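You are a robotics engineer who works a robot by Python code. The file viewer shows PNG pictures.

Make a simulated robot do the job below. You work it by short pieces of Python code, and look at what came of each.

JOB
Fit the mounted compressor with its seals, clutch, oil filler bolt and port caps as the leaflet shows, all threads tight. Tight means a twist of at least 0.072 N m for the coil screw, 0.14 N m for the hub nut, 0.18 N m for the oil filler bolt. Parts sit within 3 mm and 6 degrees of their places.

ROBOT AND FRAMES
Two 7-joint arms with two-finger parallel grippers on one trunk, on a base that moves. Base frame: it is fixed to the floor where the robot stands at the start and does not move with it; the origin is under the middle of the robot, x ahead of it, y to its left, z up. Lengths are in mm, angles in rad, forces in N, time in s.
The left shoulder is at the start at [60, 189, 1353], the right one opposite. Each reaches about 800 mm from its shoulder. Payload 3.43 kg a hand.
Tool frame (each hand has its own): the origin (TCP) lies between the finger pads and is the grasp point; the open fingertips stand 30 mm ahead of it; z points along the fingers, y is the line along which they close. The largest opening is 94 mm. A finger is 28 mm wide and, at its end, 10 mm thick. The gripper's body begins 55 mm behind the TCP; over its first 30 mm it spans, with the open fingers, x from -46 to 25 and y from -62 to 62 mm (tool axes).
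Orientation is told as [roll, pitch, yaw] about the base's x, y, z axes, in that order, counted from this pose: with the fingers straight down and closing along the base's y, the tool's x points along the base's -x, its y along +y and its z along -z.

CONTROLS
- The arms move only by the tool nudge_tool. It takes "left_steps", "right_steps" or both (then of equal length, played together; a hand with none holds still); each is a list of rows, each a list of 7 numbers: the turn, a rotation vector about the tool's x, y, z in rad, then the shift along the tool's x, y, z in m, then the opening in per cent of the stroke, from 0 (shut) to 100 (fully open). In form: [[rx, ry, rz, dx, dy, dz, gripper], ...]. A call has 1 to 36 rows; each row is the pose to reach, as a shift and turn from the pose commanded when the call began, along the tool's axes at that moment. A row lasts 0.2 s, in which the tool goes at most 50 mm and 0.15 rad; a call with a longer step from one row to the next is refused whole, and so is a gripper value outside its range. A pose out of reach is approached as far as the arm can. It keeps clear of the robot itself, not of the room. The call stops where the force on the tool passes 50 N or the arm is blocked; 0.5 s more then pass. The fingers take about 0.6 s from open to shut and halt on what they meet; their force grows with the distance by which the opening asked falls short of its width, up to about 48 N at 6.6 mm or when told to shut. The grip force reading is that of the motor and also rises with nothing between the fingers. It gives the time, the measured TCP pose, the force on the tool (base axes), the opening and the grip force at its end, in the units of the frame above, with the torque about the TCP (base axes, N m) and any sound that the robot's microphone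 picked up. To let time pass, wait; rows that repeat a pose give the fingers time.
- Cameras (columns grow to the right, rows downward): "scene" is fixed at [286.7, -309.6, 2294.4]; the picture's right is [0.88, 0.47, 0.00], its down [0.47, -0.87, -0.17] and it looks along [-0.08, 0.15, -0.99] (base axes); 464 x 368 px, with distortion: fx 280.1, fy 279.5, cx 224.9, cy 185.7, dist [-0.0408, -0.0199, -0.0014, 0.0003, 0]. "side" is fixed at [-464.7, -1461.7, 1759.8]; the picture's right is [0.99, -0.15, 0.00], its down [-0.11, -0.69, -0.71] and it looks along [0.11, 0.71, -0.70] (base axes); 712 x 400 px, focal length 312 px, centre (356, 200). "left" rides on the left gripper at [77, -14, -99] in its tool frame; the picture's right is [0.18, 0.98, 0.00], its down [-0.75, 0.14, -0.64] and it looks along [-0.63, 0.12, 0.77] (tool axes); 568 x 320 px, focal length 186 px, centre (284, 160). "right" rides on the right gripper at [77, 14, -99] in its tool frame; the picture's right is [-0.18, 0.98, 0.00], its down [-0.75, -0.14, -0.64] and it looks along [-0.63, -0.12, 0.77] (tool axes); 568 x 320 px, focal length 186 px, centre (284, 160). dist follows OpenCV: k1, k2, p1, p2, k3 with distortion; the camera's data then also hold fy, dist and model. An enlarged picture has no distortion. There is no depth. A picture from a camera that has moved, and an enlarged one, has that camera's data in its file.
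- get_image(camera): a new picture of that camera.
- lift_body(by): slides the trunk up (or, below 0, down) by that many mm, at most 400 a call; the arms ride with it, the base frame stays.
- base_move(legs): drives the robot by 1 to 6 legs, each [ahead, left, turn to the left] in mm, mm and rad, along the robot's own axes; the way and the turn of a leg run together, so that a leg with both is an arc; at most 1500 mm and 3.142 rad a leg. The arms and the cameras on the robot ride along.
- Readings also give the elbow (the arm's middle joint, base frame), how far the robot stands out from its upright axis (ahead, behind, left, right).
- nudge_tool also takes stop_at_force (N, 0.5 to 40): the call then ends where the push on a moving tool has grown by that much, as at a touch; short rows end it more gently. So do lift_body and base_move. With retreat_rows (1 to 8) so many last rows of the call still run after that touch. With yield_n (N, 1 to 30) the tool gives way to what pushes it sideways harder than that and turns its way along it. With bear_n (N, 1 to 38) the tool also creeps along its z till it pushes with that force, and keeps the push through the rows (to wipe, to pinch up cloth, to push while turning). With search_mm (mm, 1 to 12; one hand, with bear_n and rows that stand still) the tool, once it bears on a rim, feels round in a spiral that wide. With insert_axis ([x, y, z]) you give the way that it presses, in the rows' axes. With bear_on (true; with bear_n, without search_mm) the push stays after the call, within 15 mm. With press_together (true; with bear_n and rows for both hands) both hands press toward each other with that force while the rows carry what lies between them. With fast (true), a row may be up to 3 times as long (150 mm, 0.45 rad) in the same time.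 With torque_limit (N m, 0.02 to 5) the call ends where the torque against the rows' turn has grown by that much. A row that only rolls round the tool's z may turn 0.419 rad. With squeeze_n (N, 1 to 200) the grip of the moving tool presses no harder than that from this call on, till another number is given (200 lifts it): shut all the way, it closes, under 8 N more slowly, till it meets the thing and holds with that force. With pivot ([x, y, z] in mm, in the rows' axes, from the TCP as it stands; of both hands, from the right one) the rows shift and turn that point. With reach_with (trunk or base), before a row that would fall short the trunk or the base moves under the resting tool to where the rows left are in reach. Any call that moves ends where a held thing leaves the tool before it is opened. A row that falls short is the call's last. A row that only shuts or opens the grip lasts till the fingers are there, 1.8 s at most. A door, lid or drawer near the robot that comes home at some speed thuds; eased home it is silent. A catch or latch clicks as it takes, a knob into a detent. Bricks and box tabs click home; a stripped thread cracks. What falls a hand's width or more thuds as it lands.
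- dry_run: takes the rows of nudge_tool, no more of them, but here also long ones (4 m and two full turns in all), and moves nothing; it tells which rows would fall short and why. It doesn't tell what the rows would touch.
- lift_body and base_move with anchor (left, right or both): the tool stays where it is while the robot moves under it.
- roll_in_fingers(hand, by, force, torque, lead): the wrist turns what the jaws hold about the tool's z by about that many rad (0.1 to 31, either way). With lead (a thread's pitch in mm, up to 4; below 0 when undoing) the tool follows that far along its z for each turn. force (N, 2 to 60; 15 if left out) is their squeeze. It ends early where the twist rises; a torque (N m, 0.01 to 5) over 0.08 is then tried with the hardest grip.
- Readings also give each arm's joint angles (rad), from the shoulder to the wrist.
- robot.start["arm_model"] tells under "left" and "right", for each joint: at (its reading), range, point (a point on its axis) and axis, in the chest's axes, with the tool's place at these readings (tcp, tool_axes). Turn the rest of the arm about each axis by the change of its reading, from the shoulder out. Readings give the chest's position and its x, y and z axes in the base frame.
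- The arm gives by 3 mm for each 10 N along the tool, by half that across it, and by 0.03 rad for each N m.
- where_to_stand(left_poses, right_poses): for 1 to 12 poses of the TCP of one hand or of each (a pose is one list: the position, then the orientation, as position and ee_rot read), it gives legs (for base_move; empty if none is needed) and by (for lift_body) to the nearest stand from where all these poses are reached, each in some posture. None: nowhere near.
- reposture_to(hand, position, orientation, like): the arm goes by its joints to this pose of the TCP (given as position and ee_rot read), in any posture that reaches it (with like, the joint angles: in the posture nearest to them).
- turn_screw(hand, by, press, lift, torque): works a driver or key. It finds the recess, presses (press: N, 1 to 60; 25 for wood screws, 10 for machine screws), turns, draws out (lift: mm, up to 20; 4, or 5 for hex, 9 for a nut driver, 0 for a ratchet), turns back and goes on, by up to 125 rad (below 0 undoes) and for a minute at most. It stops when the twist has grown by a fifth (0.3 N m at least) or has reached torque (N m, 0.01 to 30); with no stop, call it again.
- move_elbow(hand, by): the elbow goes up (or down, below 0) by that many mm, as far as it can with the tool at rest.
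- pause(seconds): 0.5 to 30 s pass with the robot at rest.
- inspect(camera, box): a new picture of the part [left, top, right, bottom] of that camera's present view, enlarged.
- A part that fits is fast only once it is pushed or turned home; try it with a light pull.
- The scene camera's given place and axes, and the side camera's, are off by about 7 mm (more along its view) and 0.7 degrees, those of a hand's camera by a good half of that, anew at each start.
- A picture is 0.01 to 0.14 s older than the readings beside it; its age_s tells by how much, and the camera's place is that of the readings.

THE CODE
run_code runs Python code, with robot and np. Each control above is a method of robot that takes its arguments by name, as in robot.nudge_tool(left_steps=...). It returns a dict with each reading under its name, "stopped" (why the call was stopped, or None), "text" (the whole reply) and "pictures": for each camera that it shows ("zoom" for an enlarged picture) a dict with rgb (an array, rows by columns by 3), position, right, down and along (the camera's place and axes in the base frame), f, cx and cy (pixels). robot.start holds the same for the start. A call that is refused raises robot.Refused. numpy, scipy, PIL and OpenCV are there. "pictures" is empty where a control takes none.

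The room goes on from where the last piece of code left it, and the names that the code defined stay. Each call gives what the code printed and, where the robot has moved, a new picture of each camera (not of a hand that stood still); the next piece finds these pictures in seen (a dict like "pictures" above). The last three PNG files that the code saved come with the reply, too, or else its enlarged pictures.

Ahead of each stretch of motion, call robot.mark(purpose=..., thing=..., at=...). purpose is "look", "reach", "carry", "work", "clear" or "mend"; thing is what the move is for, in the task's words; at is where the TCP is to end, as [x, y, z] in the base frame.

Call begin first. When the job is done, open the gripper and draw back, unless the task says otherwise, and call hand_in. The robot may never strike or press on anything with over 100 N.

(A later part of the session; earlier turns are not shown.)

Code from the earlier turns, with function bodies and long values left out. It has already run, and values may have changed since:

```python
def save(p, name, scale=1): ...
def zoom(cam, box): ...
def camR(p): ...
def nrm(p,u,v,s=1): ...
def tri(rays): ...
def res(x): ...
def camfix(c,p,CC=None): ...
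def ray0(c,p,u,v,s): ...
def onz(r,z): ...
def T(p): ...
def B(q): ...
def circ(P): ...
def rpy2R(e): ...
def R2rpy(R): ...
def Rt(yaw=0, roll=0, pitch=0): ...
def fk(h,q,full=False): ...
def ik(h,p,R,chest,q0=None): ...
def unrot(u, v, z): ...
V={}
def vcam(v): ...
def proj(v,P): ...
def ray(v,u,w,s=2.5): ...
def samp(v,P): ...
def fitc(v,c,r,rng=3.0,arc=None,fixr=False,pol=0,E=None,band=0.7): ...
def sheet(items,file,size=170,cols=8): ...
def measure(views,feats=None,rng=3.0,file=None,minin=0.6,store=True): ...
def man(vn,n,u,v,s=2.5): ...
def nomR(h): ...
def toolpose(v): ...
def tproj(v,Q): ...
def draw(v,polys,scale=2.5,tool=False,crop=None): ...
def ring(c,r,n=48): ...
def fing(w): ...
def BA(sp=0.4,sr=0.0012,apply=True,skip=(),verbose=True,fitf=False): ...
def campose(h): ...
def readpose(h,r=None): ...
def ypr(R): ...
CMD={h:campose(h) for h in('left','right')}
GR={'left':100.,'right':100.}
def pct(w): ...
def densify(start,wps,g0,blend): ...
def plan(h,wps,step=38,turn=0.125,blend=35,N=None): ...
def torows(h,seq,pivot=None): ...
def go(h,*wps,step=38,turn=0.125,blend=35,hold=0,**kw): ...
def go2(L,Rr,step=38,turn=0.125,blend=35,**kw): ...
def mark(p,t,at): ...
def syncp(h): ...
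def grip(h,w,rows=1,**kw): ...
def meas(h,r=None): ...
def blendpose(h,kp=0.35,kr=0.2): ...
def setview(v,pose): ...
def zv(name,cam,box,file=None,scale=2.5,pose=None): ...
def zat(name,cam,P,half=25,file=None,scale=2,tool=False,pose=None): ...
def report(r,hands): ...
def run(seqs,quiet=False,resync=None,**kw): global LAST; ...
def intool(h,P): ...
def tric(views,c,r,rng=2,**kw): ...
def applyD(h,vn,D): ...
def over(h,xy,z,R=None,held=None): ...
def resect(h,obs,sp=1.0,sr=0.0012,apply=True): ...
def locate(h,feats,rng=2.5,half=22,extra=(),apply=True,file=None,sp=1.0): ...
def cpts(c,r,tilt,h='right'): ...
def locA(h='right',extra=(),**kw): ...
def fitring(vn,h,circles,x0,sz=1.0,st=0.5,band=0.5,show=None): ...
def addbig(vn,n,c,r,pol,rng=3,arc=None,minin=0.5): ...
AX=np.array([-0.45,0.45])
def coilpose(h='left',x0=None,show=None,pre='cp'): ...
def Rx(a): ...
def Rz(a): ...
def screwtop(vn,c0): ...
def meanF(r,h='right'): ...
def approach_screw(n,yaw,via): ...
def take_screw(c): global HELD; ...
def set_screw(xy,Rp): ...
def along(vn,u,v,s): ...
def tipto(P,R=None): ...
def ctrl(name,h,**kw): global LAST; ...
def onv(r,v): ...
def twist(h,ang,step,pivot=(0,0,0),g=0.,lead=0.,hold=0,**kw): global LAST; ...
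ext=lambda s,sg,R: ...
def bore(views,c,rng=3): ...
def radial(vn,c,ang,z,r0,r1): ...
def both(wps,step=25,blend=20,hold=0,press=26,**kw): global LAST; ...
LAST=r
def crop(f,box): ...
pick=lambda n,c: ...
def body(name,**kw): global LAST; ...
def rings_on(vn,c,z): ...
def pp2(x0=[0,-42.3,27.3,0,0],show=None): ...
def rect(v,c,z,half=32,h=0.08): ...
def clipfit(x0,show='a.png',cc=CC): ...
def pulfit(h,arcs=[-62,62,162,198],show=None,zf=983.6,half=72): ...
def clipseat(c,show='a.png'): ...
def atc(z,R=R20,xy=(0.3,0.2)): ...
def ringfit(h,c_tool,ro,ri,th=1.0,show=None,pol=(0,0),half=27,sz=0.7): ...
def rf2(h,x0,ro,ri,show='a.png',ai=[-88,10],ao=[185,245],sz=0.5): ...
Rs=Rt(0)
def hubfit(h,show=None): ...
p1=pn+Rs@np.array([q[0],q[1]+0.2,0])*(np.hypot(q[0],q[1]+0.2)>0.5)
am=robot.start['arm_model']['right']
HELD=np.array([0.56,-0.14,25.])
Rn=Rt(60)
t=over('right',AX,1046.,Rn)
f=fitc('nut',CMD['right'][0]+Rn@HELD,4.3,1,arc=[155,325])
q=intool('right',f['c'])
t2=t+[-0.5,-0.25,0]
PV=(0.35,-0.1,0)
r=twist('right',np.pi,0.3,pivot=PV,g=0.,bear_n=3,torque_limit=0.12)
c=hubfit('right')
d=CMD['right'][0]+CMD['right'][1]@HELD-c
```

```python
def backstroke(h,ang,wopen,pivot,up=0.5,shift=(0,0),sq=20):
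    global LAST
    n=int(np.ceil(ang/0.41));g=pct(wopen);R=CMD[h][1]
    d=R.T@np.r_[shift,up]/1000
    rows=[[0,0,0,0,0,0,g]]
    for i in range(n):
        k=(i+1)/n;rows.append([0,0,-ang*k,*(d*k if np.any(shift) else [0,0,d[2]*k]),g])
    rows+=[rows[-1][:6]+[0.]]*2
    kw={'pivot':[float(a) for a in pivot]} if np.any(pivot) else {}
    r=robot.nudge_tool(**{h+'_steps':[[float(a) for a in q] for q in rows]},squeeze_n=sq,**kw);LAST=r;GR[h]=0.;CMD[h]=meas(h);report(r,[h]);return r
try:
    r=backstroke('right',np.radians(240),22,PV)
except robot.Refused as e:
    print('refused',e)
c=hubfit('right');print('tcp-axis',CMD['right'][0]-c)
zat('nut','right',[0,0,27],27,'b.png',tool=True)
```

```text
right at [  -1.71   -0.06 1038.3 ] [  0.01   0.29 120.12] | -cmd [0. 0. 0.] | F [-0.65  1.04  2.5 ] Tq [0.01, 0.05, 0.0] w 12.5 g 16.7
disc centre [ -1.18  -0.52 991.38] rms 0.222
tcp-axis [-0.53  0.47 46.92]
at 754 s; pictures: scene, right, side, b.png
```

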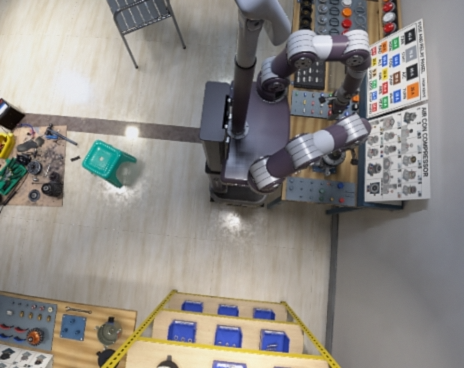

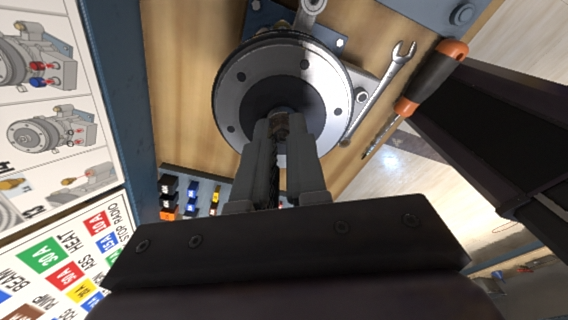

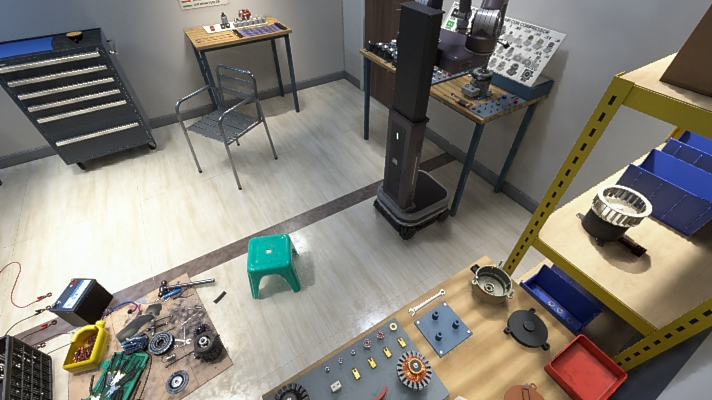

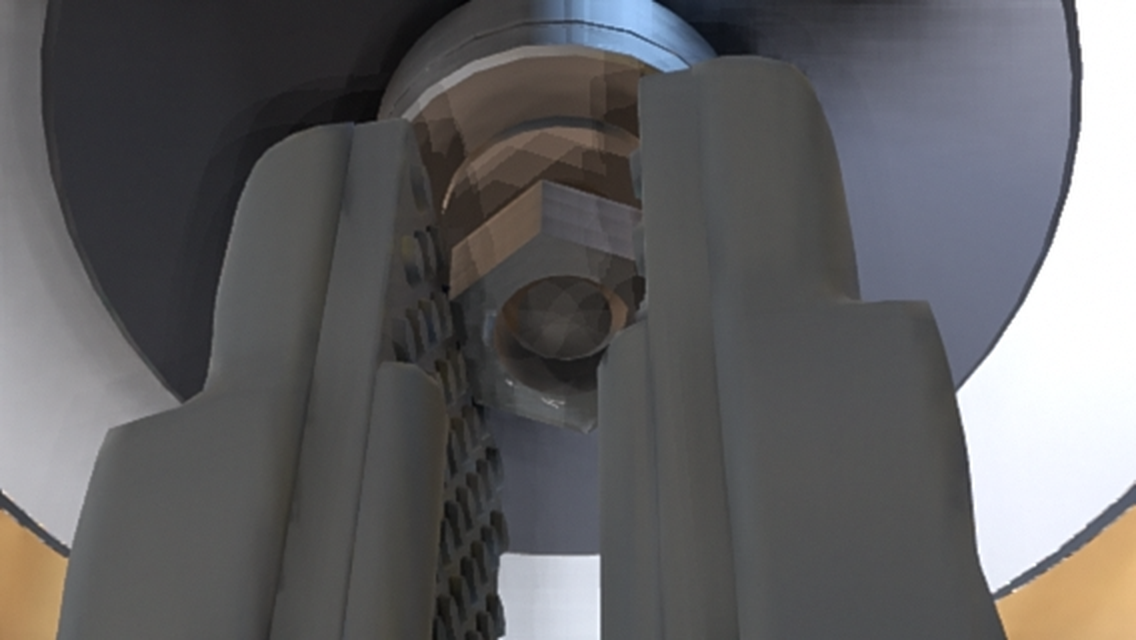

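```python
PV=(0.1,-0.1,0)
def nutstate():
    c=hubfit('right');print('tcp-axis',CMD['right'][0]-c);return CMD['right'][0]-c
r=twist('right',np.radians(240),0.35,pivot=PV,g=0.,bear_n=2.5,torque_limit=0.12);d=nutstate()
zat('nut','right',[0,0,27],27,'a.png',tool=True)
if not r['stopped']:
    r=backstroke('right',np.radians(240),22,PV,up=1.0);d=nutstate()
    r=twist('right',np.radians(240),0.35,pivot=PV,g=0.,bear_n=2.5,torque_limit=0.12);d=nutstate()
    zat('nut','right',[0,0,27],27,'b.png',tool=True)
```

```text
right at [   0.56   -1.31 1037.38] [   0.05    0.01 -120.34] | -cmd [0. 0. 0.] | F [-0.58  1.44  2.4 ] Tq [-0.023, 0.075, 0.0] w 12.5 g 16.6
turned deg -119.53 dz -0.92 t 756.4
disc centre [  1.92   0.75 993.54] rms 0.328
tcp-axis [-1.36 -2.07 43.84]
right at [  -0.3    -0.83 1038.34] [  0.07   0.33 119.96] | -cmd [0. 0. 0.] | F [ 2.92 -1.57  0.8 ] Tq [-0.048, -0.088, 0.02] w 12.5 g 16.8
disc centre [ -0.16  -0.78 991.32] rms 0.249
tcp-axis [-0.13 -0.05 47.01]
right at [  -0.9    -0.36 1037.49] [  -0.09   -0.24 -120.15] | -cmd [0. 0. 0.] | F [-0.94  2.14  2.  ] Tq [0.011, -0.026, 0.03] w 12.5 g 16.9
turned deg -119.89 dz -0.85 t 763.3
disc centre [ -1.06  -0.87 990.87] rms 0.285
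tcp-axis [ 0.16  0.51 46.62]
at 763 s; pictures: scene, right, side, a.png, b.png
```

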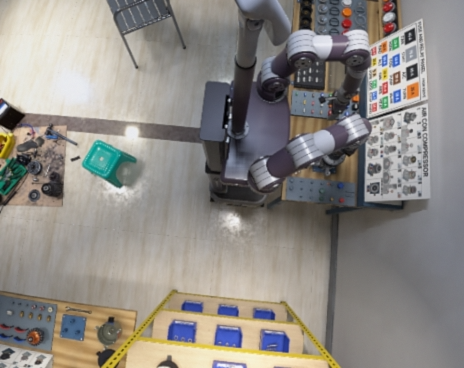

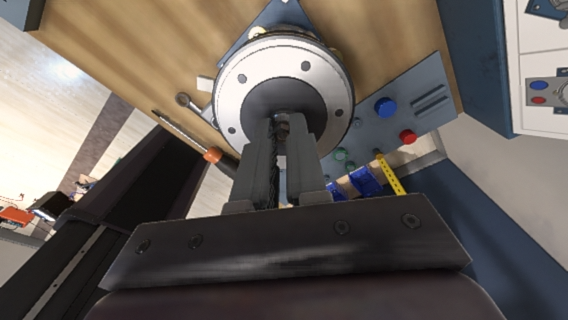

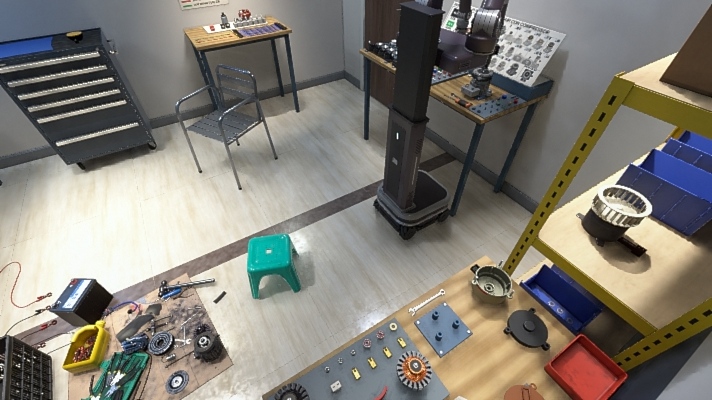

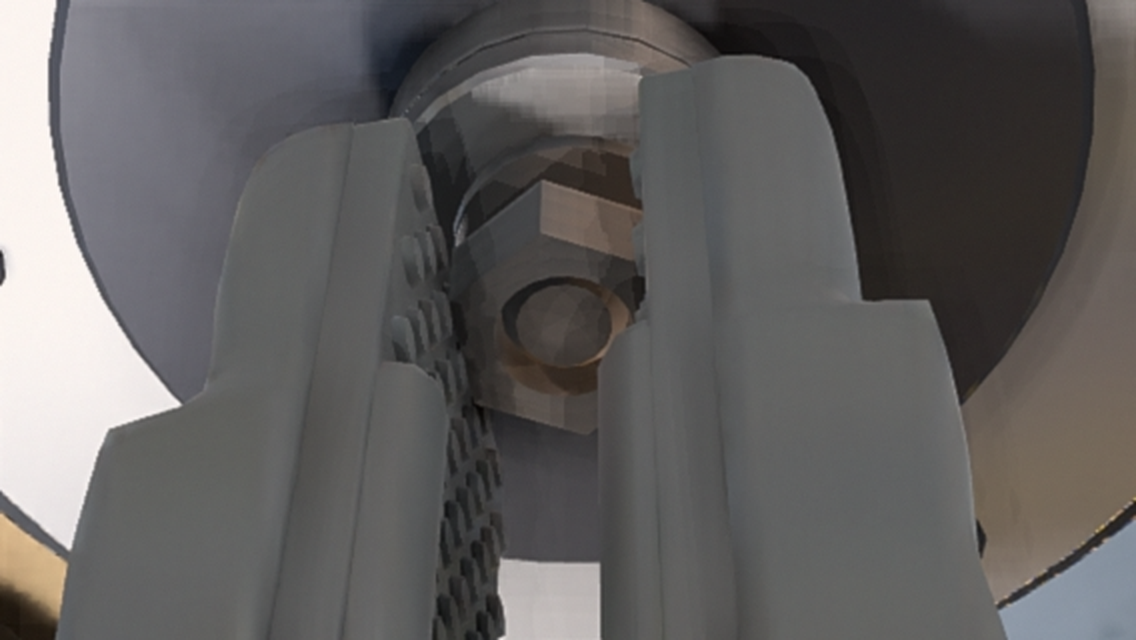

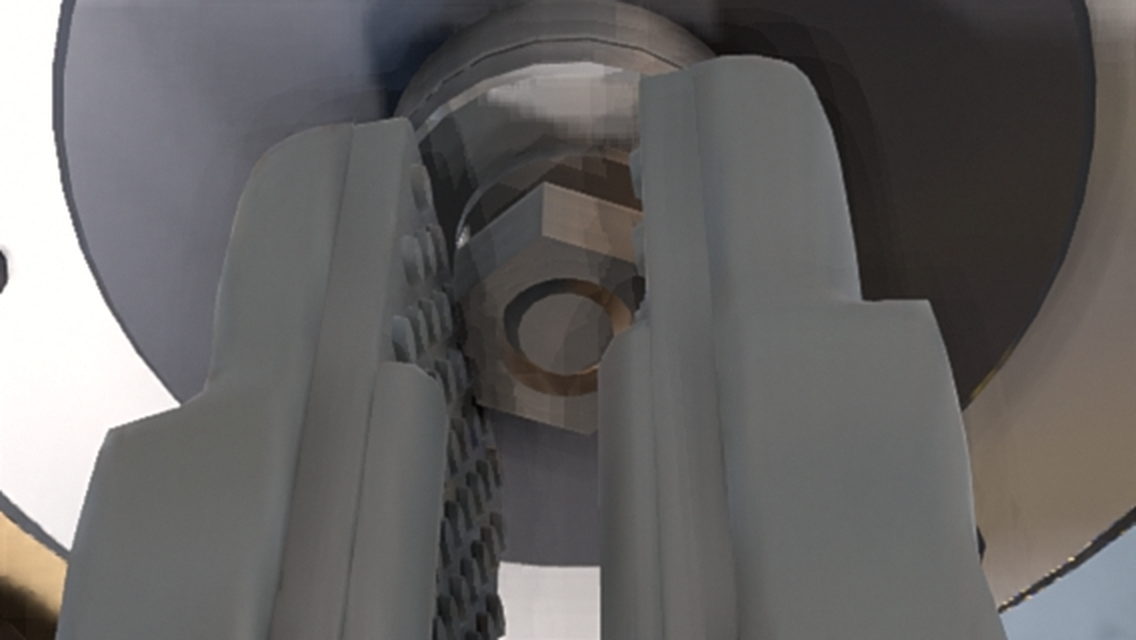

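```python
for k in range(2):
    r=backstroke('right',np.radians(240),22,PV,up=0.5,sq=40)
    r=twist('right',np.radians(240),0.3 if k==0 else 0.2,pivot=PV,g=0.,bear_n=2.5,torque_limit=0.1)
    zat('nut','right',[0,0,27],27,'ab'[k]+'.png',tool=True)
    if r['stopped']: break
d=nutstate()
```

```text
right at [  -1.11   -1.02 1037.72] [ -0.11   0.07 120.02] | -cmd [0. 0. 0.] | F [1.01 0.33 3.2 ] Tq [0.072, -0.009, 0.01] w 12.1 g 36.9
right at [   0.08    0.73 1037.26] [  -0.25    0.11 -120.34] | -cmd [0. 0. 0.] | F [0.59 0.62 1.8 ] Tq [0.042, -0.029, 0.0] w 12.1 g 36.0
turned deg -119.64 dz -0.46 t 770.6
right at [  -0.59    0.06 1037.16] [  0.24   0.07 119.83] | -cmd [0. 0. 0.] | F [-2.37  0.57  0.8 ] Tq [0.05, -0.01, -0.04] w 12.1 g 36.7
right at [  -0.55   -0.49 1036.07] [  -0.19    0.06 -119.94] | -cmd [0. 0. 0.] | F [-1.89 -1.37 -0.7 ] Tq [-0.051, 0.033, 0.03] w 12.1 g 36.2
turned deg -120.23 dz -1.09 t 778.8
disc centre [ -0.25  -0.18 991.36] rms 0.262
tcp-axis [-0.3  -0.31 44.71]
at 779 s; pictures: scene, side, a.png, b.png
```

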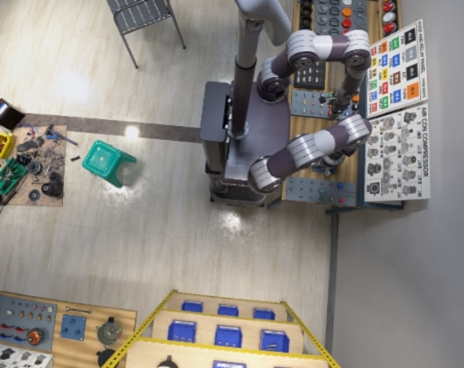

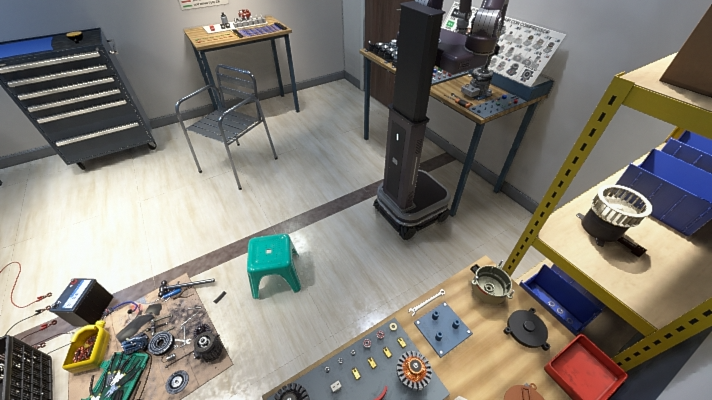

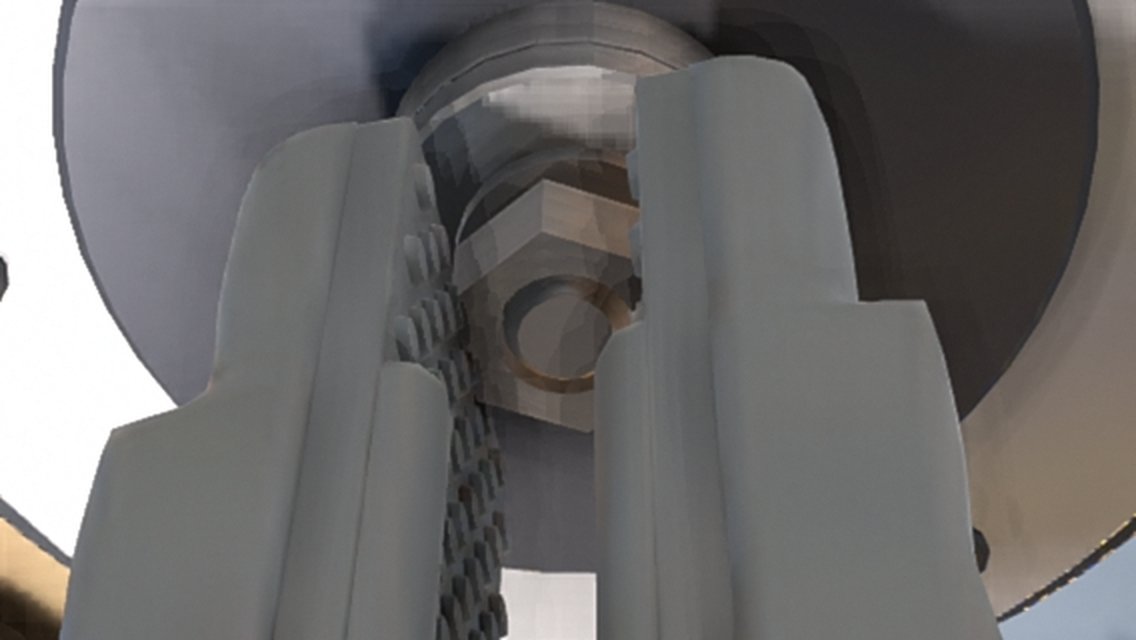

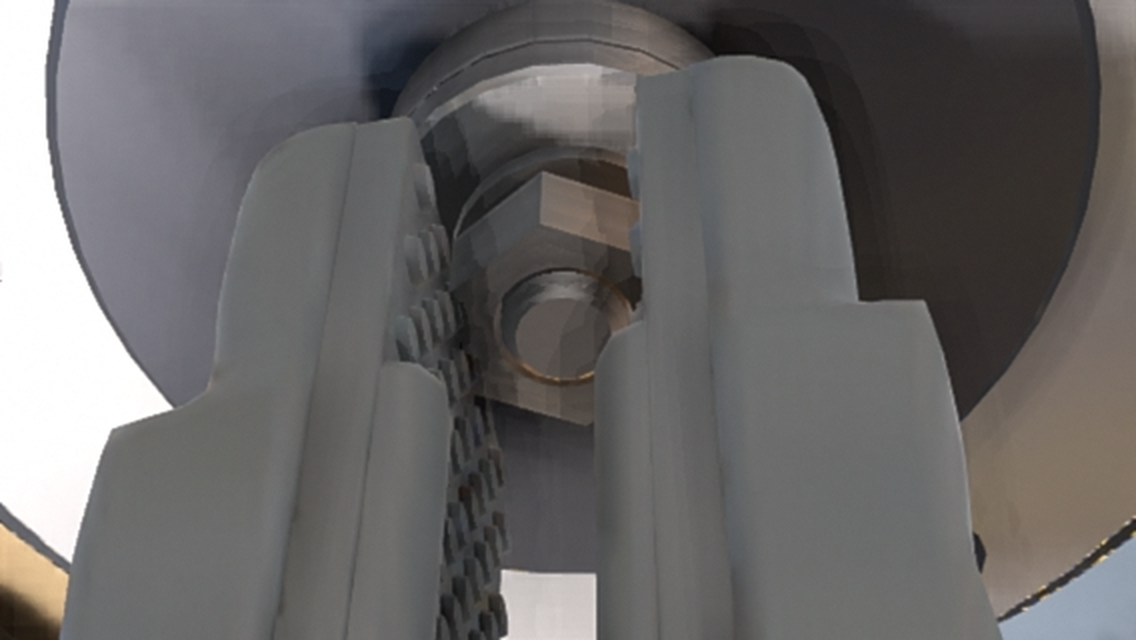

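```python
r=backstroke('right',np.radians(240),22,PV,up=0.1,sq=200)
r=twist('right',np.radians(240),0.17,pivot=PV,g=0.,bear_n=2.5,torque_limit=0.1)
zat('nut','right',[0,0,27],27,'a.png',tool=True)
d=nutstate()
```

```text
right at [  -0.9    -0.29 1035.74] [ -0.     0.26 119.75] | -cmd [0. 0. 0.] | F [-0.08  0.58 -0.4 ] Tq [0.013, 0.005, -0.01] w 12.0 g 47.9
right at [  -0.31   -0.87 1034.7 ] [  -0.14    0.01 -120.04] | -cmd [0. 0. 0.] | F [-0.37  0.92  0.8 ] Tq [-0.042, 0.029, 0.03] w 12.0 g 47.6
turned deg -120.21 dz -1.04 t 788.0
disc centre [ -0.26  -0.9  990.74] rms 0.285
tcp-axis [-0.05  0.03 43.96]
at 788 s; pictures: scene, side, a.png
```

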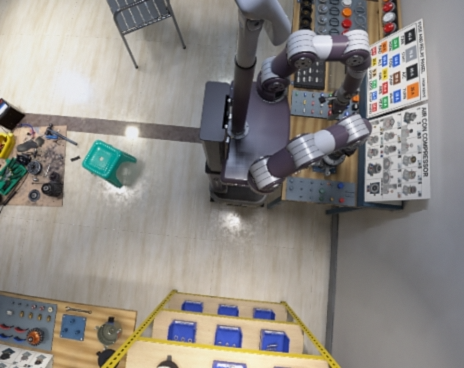

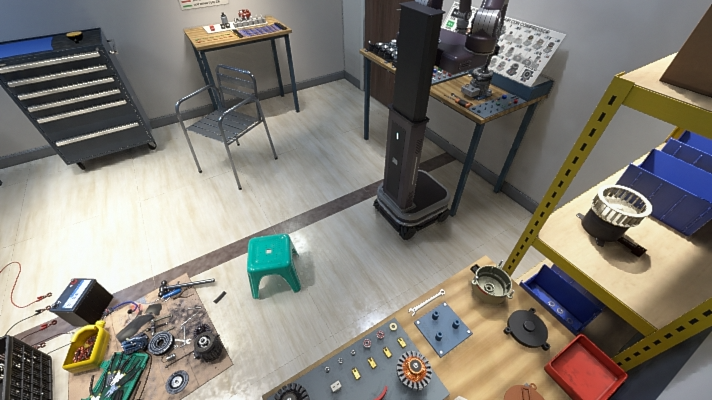

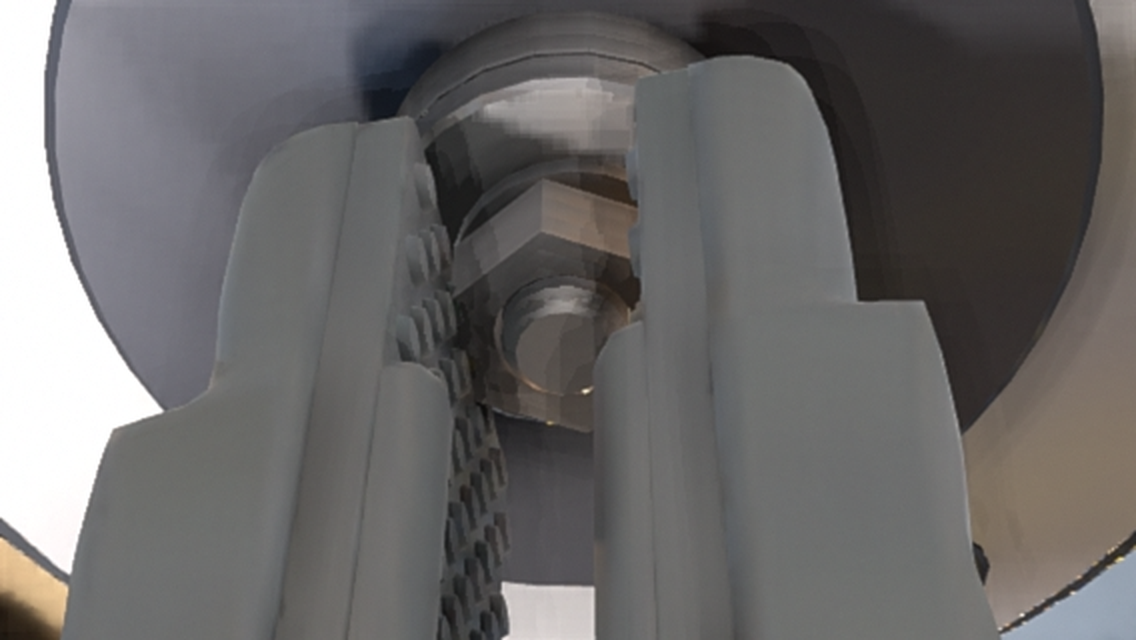

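```python
r=backstroke('right',np.radians(180),22,PV,up=0.8,sq=200)
r=twist('right',np.radians(180),0.15,pivot=PV,g=0.,bear_n=2.5,torque_limit=0.1)
zat('nut','right',[0,0,27],27,'a.png',tool=True)
d=nutstate()
```

```text
right at [  -0.83   -0.61 1035.76] [ 0.07 -0.01 59.96] | -cmd [0. 0. 0.] | F [-0.9   2.23 -0.5 ] Tq [0.038, -0.038, 0.0] w 12.0 g 47.7
right at [   0.09   -0.49 1034.62] [-0.01  0.03 -9.46] | -cmd [0. 0. 0.] | F [-1.19  1.05  0.7 ] Tq [0.063, 0.071, -0.09] w 12.0 g 47.7
NOTE stopped in row 10 (right hand): the torque grew by the amount asked; the commanded pose is now the measured one ['stopped in row 10 (right hand): the torque grew by the amount asked; the commanded pose is now the measured one']
turned deg 69.42 dz -1.14 t 793.6
disc centre [  0.04  -0.71 991.49] rms 0.238
tcp-axis [ 0.05  0.22 43.13]
at 794 s; pictures: scene, right, side, a.png
```

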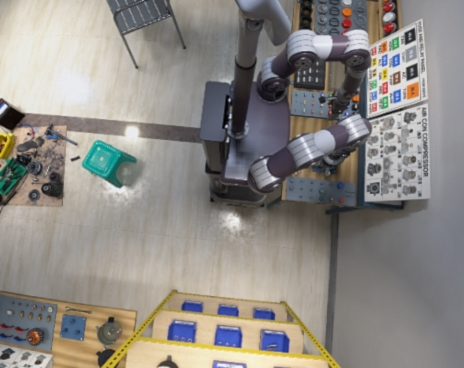

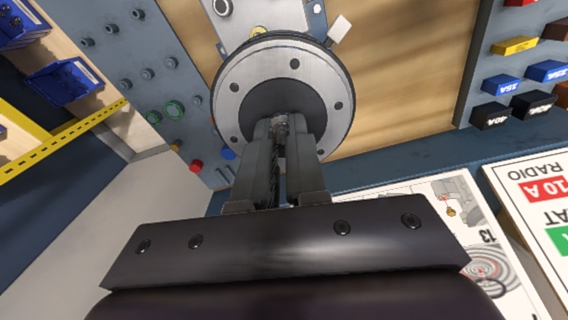

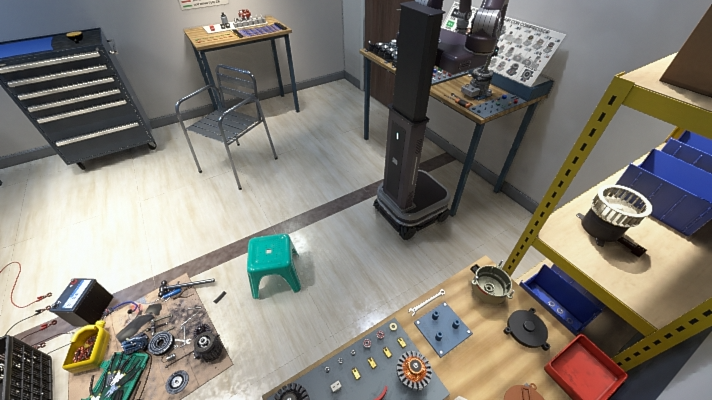

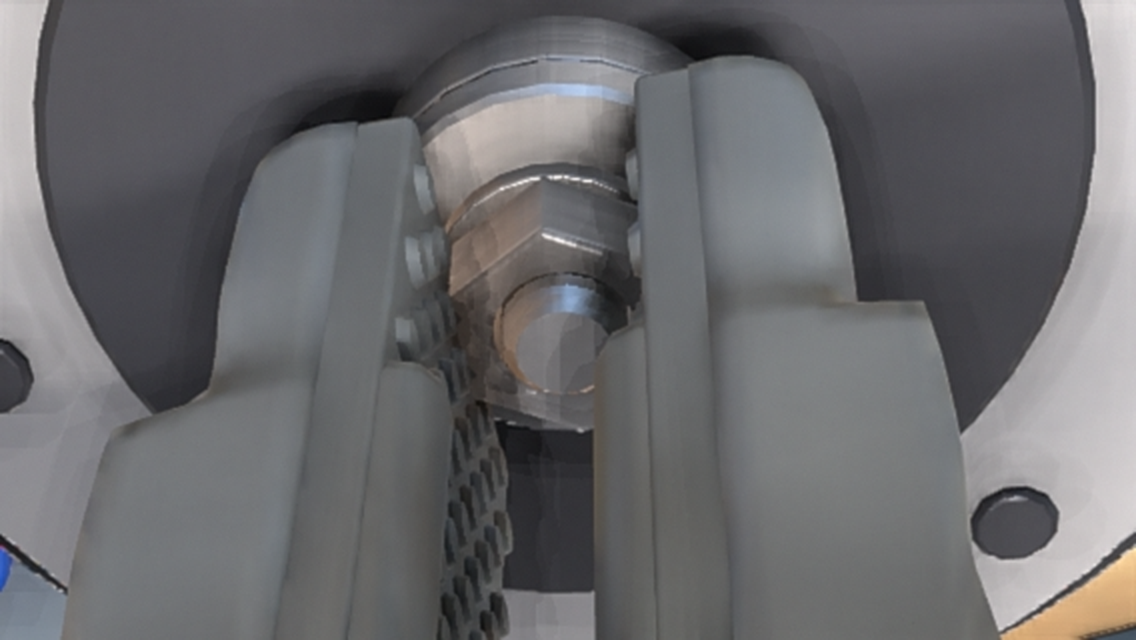

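```python
def tq(h='right',n=8):
    a=[]
    for i in range(n):
        r=robot.get_image(camera='scene')
        if h+'_torque' not in r: r=robot.pause(seconds=0.5)
        a.append(r[h+'_torque'][2])
    return np.mean(a),np.std(a)
print(tq())
r=twist('right',0.5,0.025,pivot=PV,g=0.,torque_limit=0.14)
print(tq())
```

```text
(np.float64(-0.02125), np.float64(0.015360257159305635))
right at [  -0.52   -0.26 1034.69] [-0.04  0.24 -9.8 ] | -cmd [ 0.01  0.02 -0.  ] | F [-1.23  1.72 -0.3 ] Tq [0.072, -0.009, -0.02] w 12.0 g 48.4
NOTE stopped in row 3 (right hand): the torque grew by the amount asked; the commanded pose is now the measured one ['stopped in row 3 (right hand): the torque grew by the amount asked; the commanded pose is now the measured one']
turned deg 0.42 dz 0.07 t 799.1
(np.float64(-0.00625), np.float64(0.01653594569415369))
at 808 s; pictures: scene, side
```

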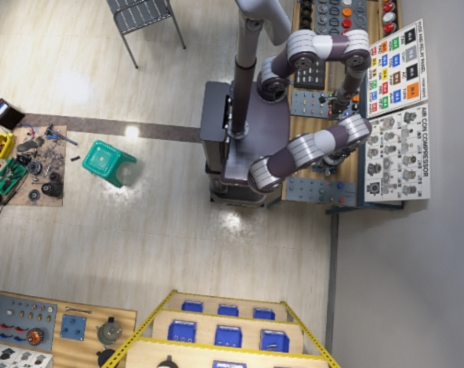

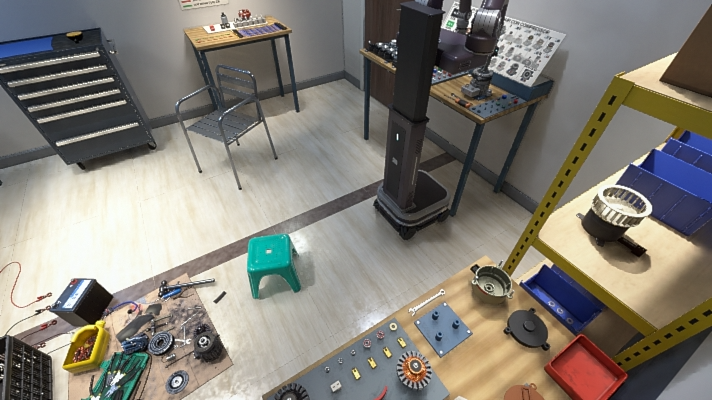

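```python
r=twist('right',0.012,0.006,pivot=PV,g=0.,hold=2)
print(r['right_torque'],robot.pause(seconds=0.5)['right_torque'])
```

```text
right at [  -0.48   -0.3  1034.77] [  0.02   0.24 -10.48] | -cmd [-0.05  0.    0.  ] | F [-0.54  0.01 -0.4 ] Tq [0.04, -0.136, 0.04] w 12.0 g 47.9
turned deg 0.69 dz 0.08 t 811.9
[0.09, -0.11, 0.04] [0.1, 0.01, 0.09]
at 813 s; pictures: scene, side
```

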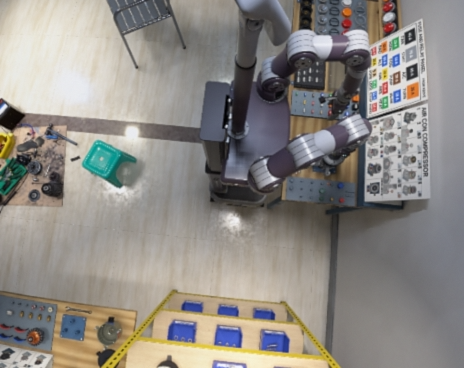

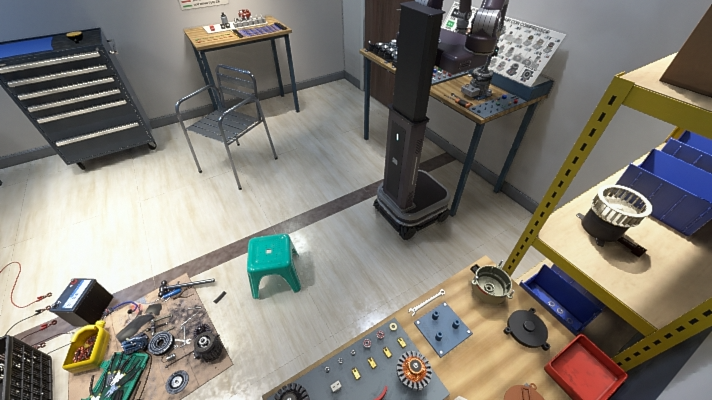

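```python
r=twist('right',0.03,0.01,pivot=PV,g=0.,hold=2)
print(r['right_torque'],robot.pause(seconds=0.5)['right_torque'])
```

```text
right at [  -0.04   -0.62 1034.49] [ -0.07   0.08 -12.12] | -cmd [-0.01  0.02 -0.01] | F [-0.88  0.48  1.3 ] Tq [0.004, 0.085, 0.08] w 12.0 g 47.8
turned deg 1.62 dz -0.27 t 818.1
[-0.03, 0.08, 0.08] [0.04, -0.01, 0.05]
at 819 s; pictures: scene, side
```

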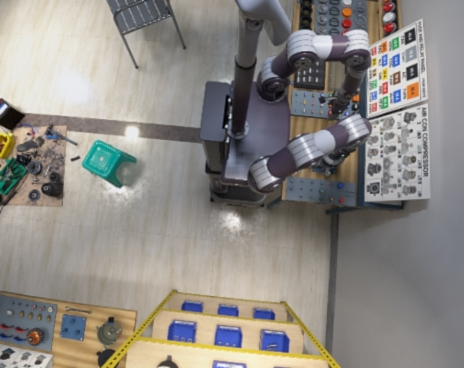

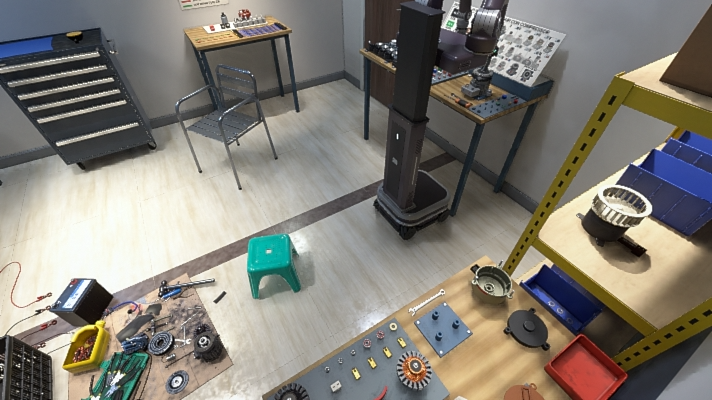

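```python
A1=dict(V['nut']);P1=dict(V['pp'])
zat('nut','right',[0,0,27],27,'a.png',tool=True)
c2=hubfit('right')
def rivets(vn,c):
    out=[]
    for a in [90,150,210,270]:
        f=fitc(vn,c+[46*np.cos(np.radians(a)),46*np.sin(np.radians(a)),-2],3.2,3.5)
        if f: d=f['c']-c;out.append((round(float(np.degrees(np.arctan2(d[1],d[0]))%360),2),round(float(np.hypot(*d[:2])),1),round(float(f['inl']),2)))
    return out
V['P1']=P1
print(rivets('P1',np.array([0.04,-0.71,991.49])));print(rivets('pp',c2))
```

```text
disc centre [ -0.15  -0.76 991.74] rms 0.224
[(88.94, 45.2, 1.0), (149.66, 44.8, 1.0), (210.51, 45.0, 1.0), (270.57, 45.8, 1.0)]
[(88.89, 45.1, 1.0), (149.48, 44.8, 1.0), (210.11, 45.1, 1.0), (270.16, 45.6, 1.0)]
at 819 s; pictures: a.png
```

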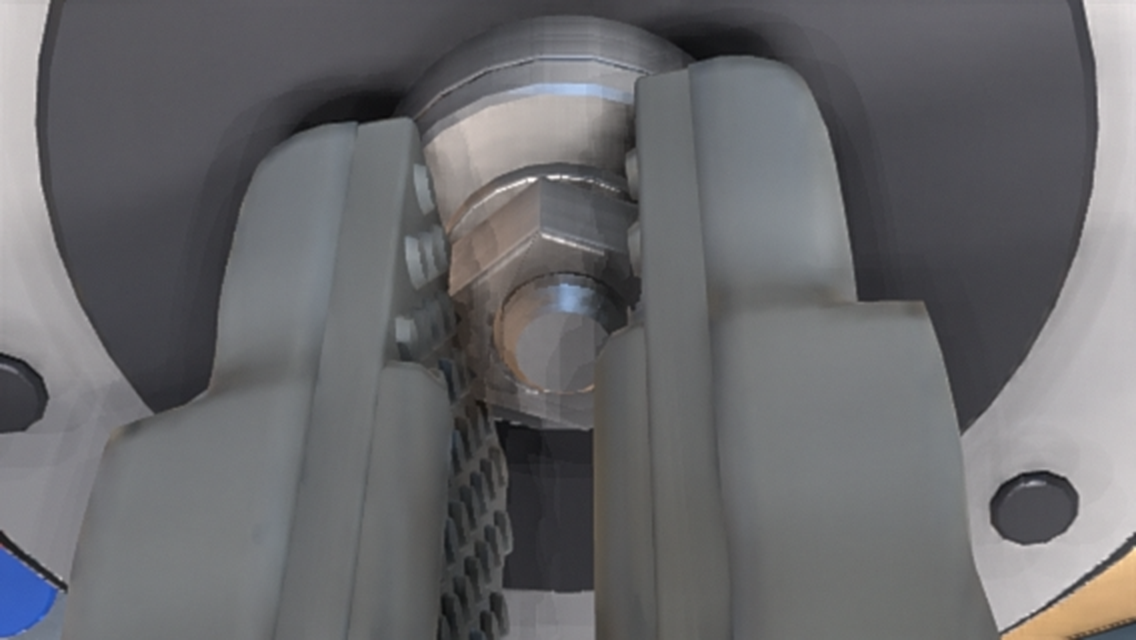

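```python
for k in range(5):
    r=twist('right',0.04,0.02,pivot=PV,g=0.,hold=2)
    tz=r['right_torque'][2];print(k,tz)
    if tz>=0.22 or 'heard' in r['text']: break
print([robot.pause(seconds=0.5)['right_torque'][2] for i in range(2)])
zat('nut','right',[0,0,27],27,'a.png',tool=True)
c2=hubfit('right');print(rivets('pp',c2))
```

```text
right at [  -0.72   -0.11 1034.6 ] [ -0.08   0.23 -14.24] | -cmd [0. 0. 0.] | F [-0.79 -0.32  0.6 ] Tq [-0.011, 0.026, 0.14] w 12.0 g 48.0
turned deg 2.11 dz 0.08 t 820.2
0 0.14
right at [  -0.32   -0.09 1034.24] [ -0.14   0.36 -16.64] | -cmd [0. 0. 0.] | F [-0.64  1.57  0.6 ] Tq [0.057, 0.084, 0.1] w 12.0 g 48.2
turned deg 2.4 dz -0.36 t 821.2
1 0.1
right at [  -0.19    0.02 1034.68] [ -0.19   0.17 -18.86] | -cmd [ 0.02 -0.01 -0.02] | F [-0.2   1.06  0.7 ] Tq [-0.009, 0.08, 0.15] w 12.0 g 48.3
turned deg 2.2 dz 0.45 t 822.2
2 0.15
right at [  -0.42   -0.63 1034.1 ] [ -0.21   0.2  -21.12] | -cmd [0. 0. 0.] | F [-0.68  0.18  1.3 ] Tq [0.05, -0.01, 0.11] w 12.0 g 48.0
turned deg 2.26 dz -0.6 t 823.8
3 0.11
right at [  -0.31   -0.71 1034.02] [  0.09   0.37 -23.39] | -cmd [0. 0. 0.] | F [-2.31 -0.32  1.8 ] Tq [-0.018, -0.068, 0.13] w 12.1 g 47.7
turned deg 2.27 dz -0.07 t 824.8
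4 0.13
[0.1, 0.1]
disc centre [ -0.49  -0.67 991.05] rms 0.224
[(87.25, 45.1, 1.0), (148.02, 44.8, 1.0), (208.63, 45.2, 1.0), (268.53, 45.7, 0.78)]
at 828 s; pictures: scene, right, side, a.png
```

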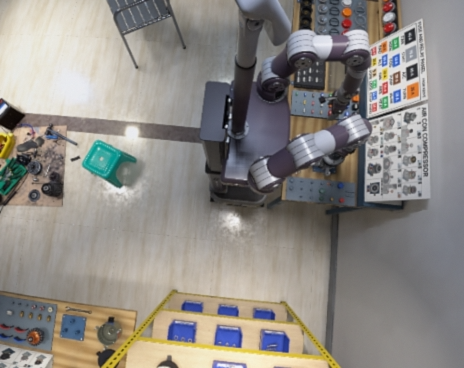

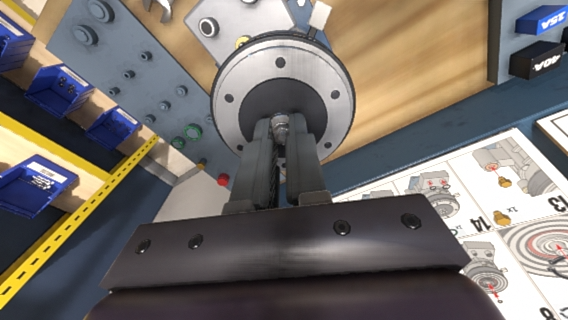

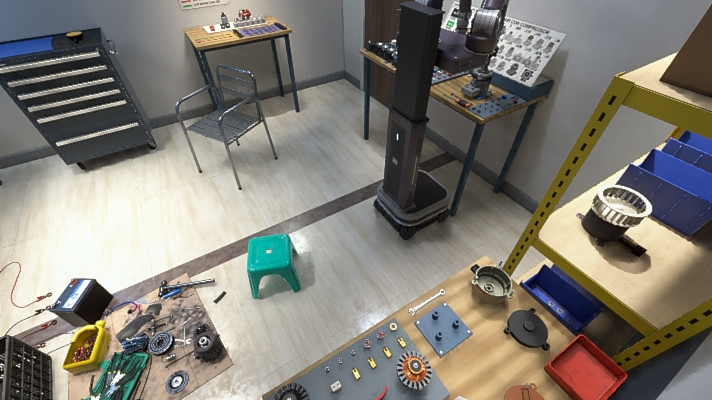

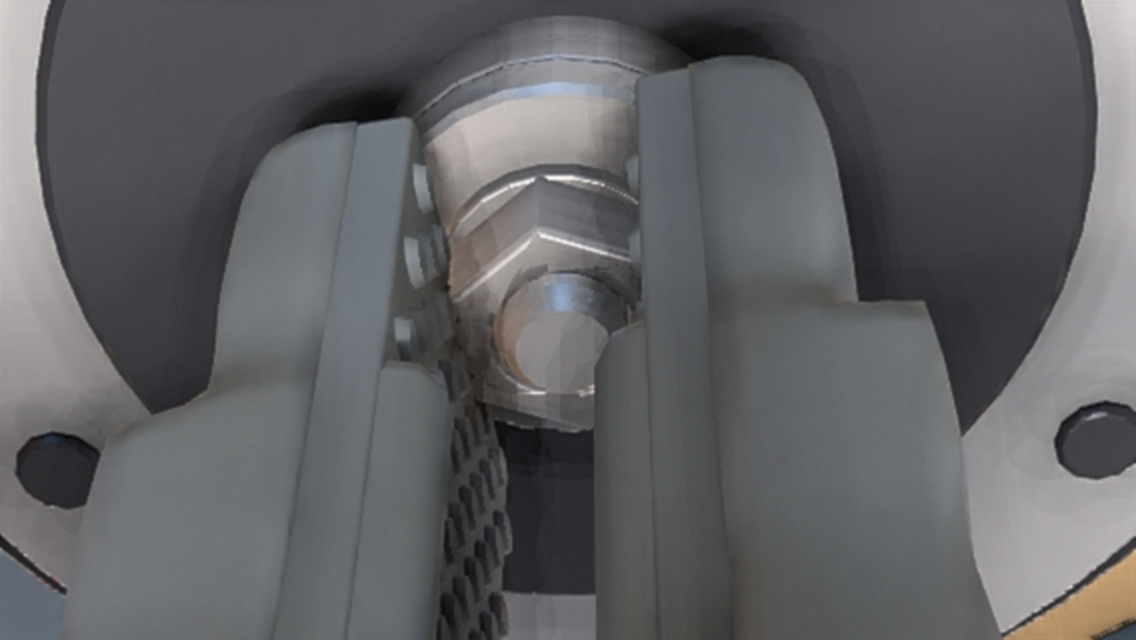

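```python
def hubang():
    import io,contextlib
    with contextlib.redirect_stdout(io.StringIO()): c2=hubfit('right')
    rv=[a for a in rivets('pp',c2) if a[2]>0.9]
    return np.mean([((a[0]-30+30)%60)-30 for a in rv]),len(rv)
print(hubang())
for k in range(3):
    r=twist('right',0.1,0.035,pivot=PV,g=0.,hold=2)
    tz=r['right_torque'][2];ha=hubang();print(k,tz,ha)
    if tz>=0.22 or 'heard' in r['text'] or abs(ha[0])>3.3: break
zat('nut','right',[0,0,27],27,'a.png',tool=True)
```

```text
(np.float64(-2.030000000000001), 3)
right at [  -0.07   -0.34 1034.27] [ -0.     0.19 -29.12] | -cmd [ 0.04 -0.02  0.05] | F [-1.08  0.78  2.  ] Tq [0.003, 0.032, 0.17] w 12.1 g 47.9
turned deg 5.71 dz 0.16 t 828.6
0 0.17 (np.float64(-2.3566666666666642), 3)
right at [  -0.51    1.1  1034.63] [ -0.33   0.2  -34.73] | -cmd [0. 0. 0.] | F [-0.79 -3.14  3.3 ] Tq [-0.002, -0.108, 0.22] w 12.2 g 48.3
turned deg 5.61 dz 0.36 t 830.1
1 0.22 (np.float64(-2.719999999999999), 3)
at 830 s; pictures: scene, right, side, a.png
```

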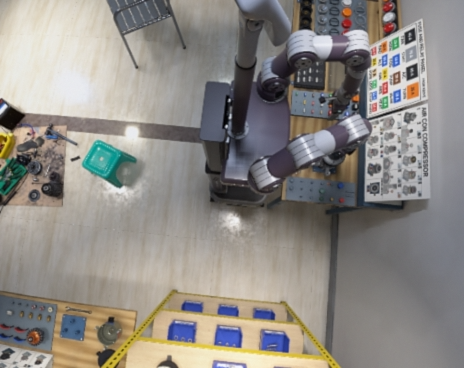

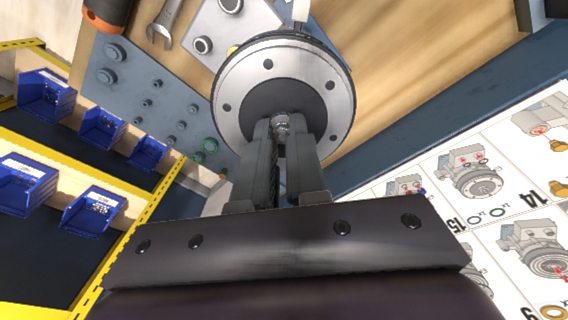

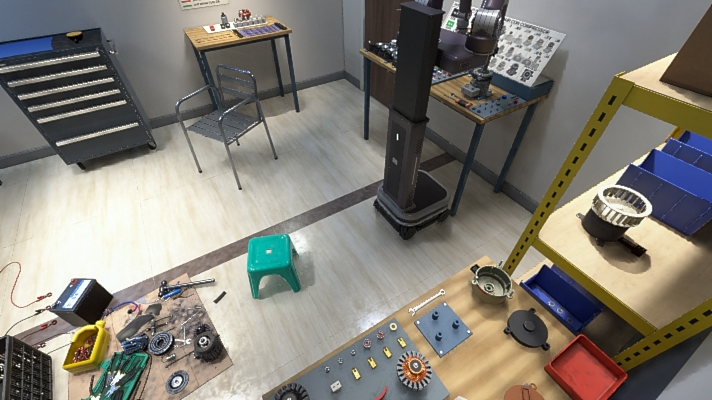

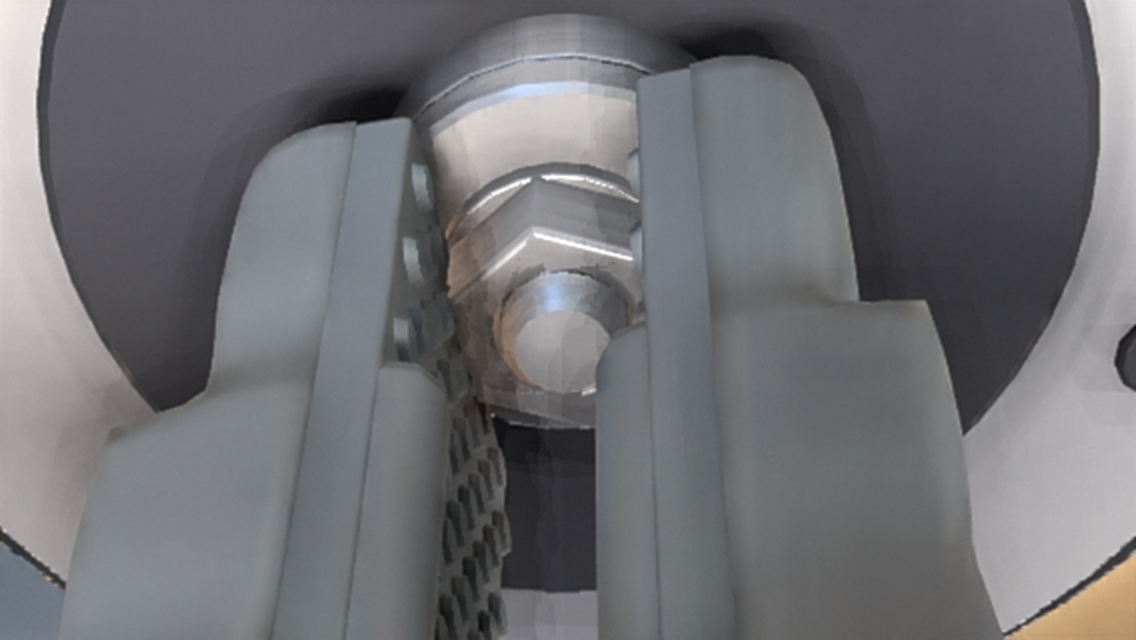

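```python
r=twist('right',0.09,0.03,pivot=PV,g=0.,hold=2)
print(r['right_torque'][2],robot.pause(seconds=0.5)['right_torque'][2],hubang())
zat('nut','right',[0,0,27],27,'a.png',tool=True)
```

```text
right at [  -0.52    0.3  1034.4 ] [ -0.14   0.37 -39.77] | -cmd [0. 0. 0.] | F [-0.33 -0.51  4.2 ] Tq [0.03, 0.096, 0.21] w 12.4 g 48.0
turned deg 5.04 dz -0.23 t 831.4
0.21 0.2 (np.float64(-3.2933333333333366), 3)
at 832 s; pictures: scene, right, side, a.png
```

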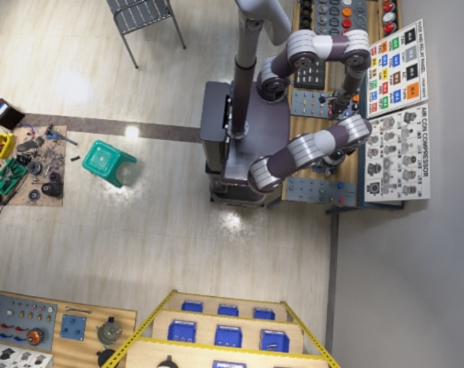

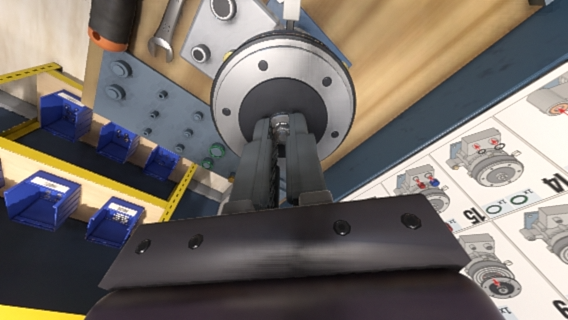

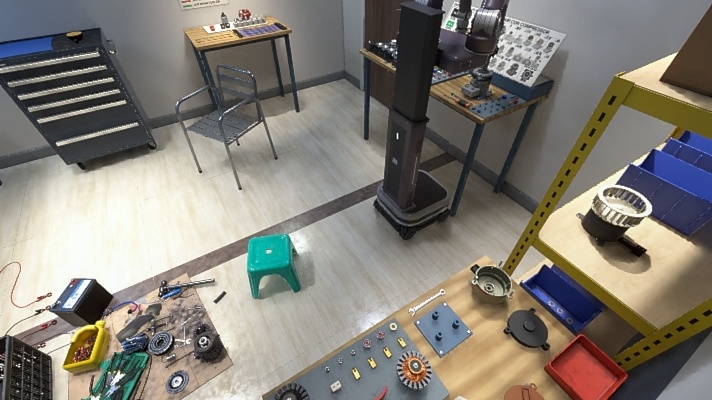

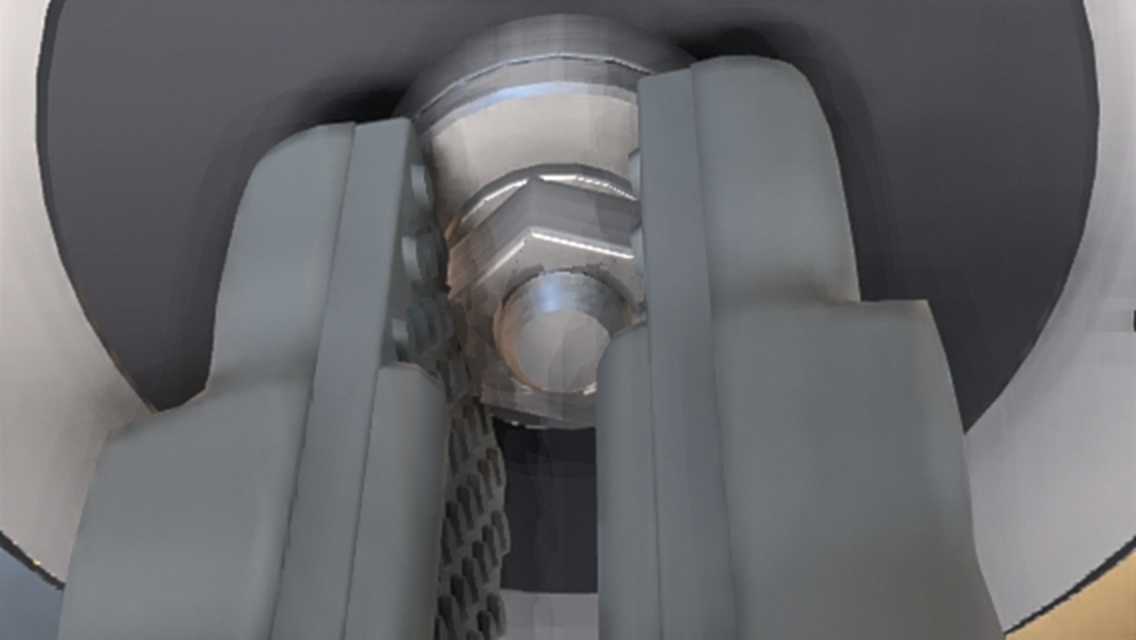

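```python
r=twist('right',0.12,0.04,pivot=PV,g=0.,hold=2)
print(r['right_torque'][2],robot.pause(seconds=0.5)['right_torque'][2],hubang())
zat('nut','right',[0,0,27],27,'a.png',tool=True)
```

```text
right at [  -0.93    0.09 1034.47] [ -0.19   0.04 -46.86] | -cmd [0. 0. 0.] | F [-1.7  -1.45  3.9 ] Tq [0.045, 0.003, 0.37] w 12.6 g 47.7
turned deg 7.06 dz 0.07 t 833.1
0.37 0.21 (np.float64(-3.616666666666665), 3)
at 834 s; pictures: scene, right, side, a.png
```

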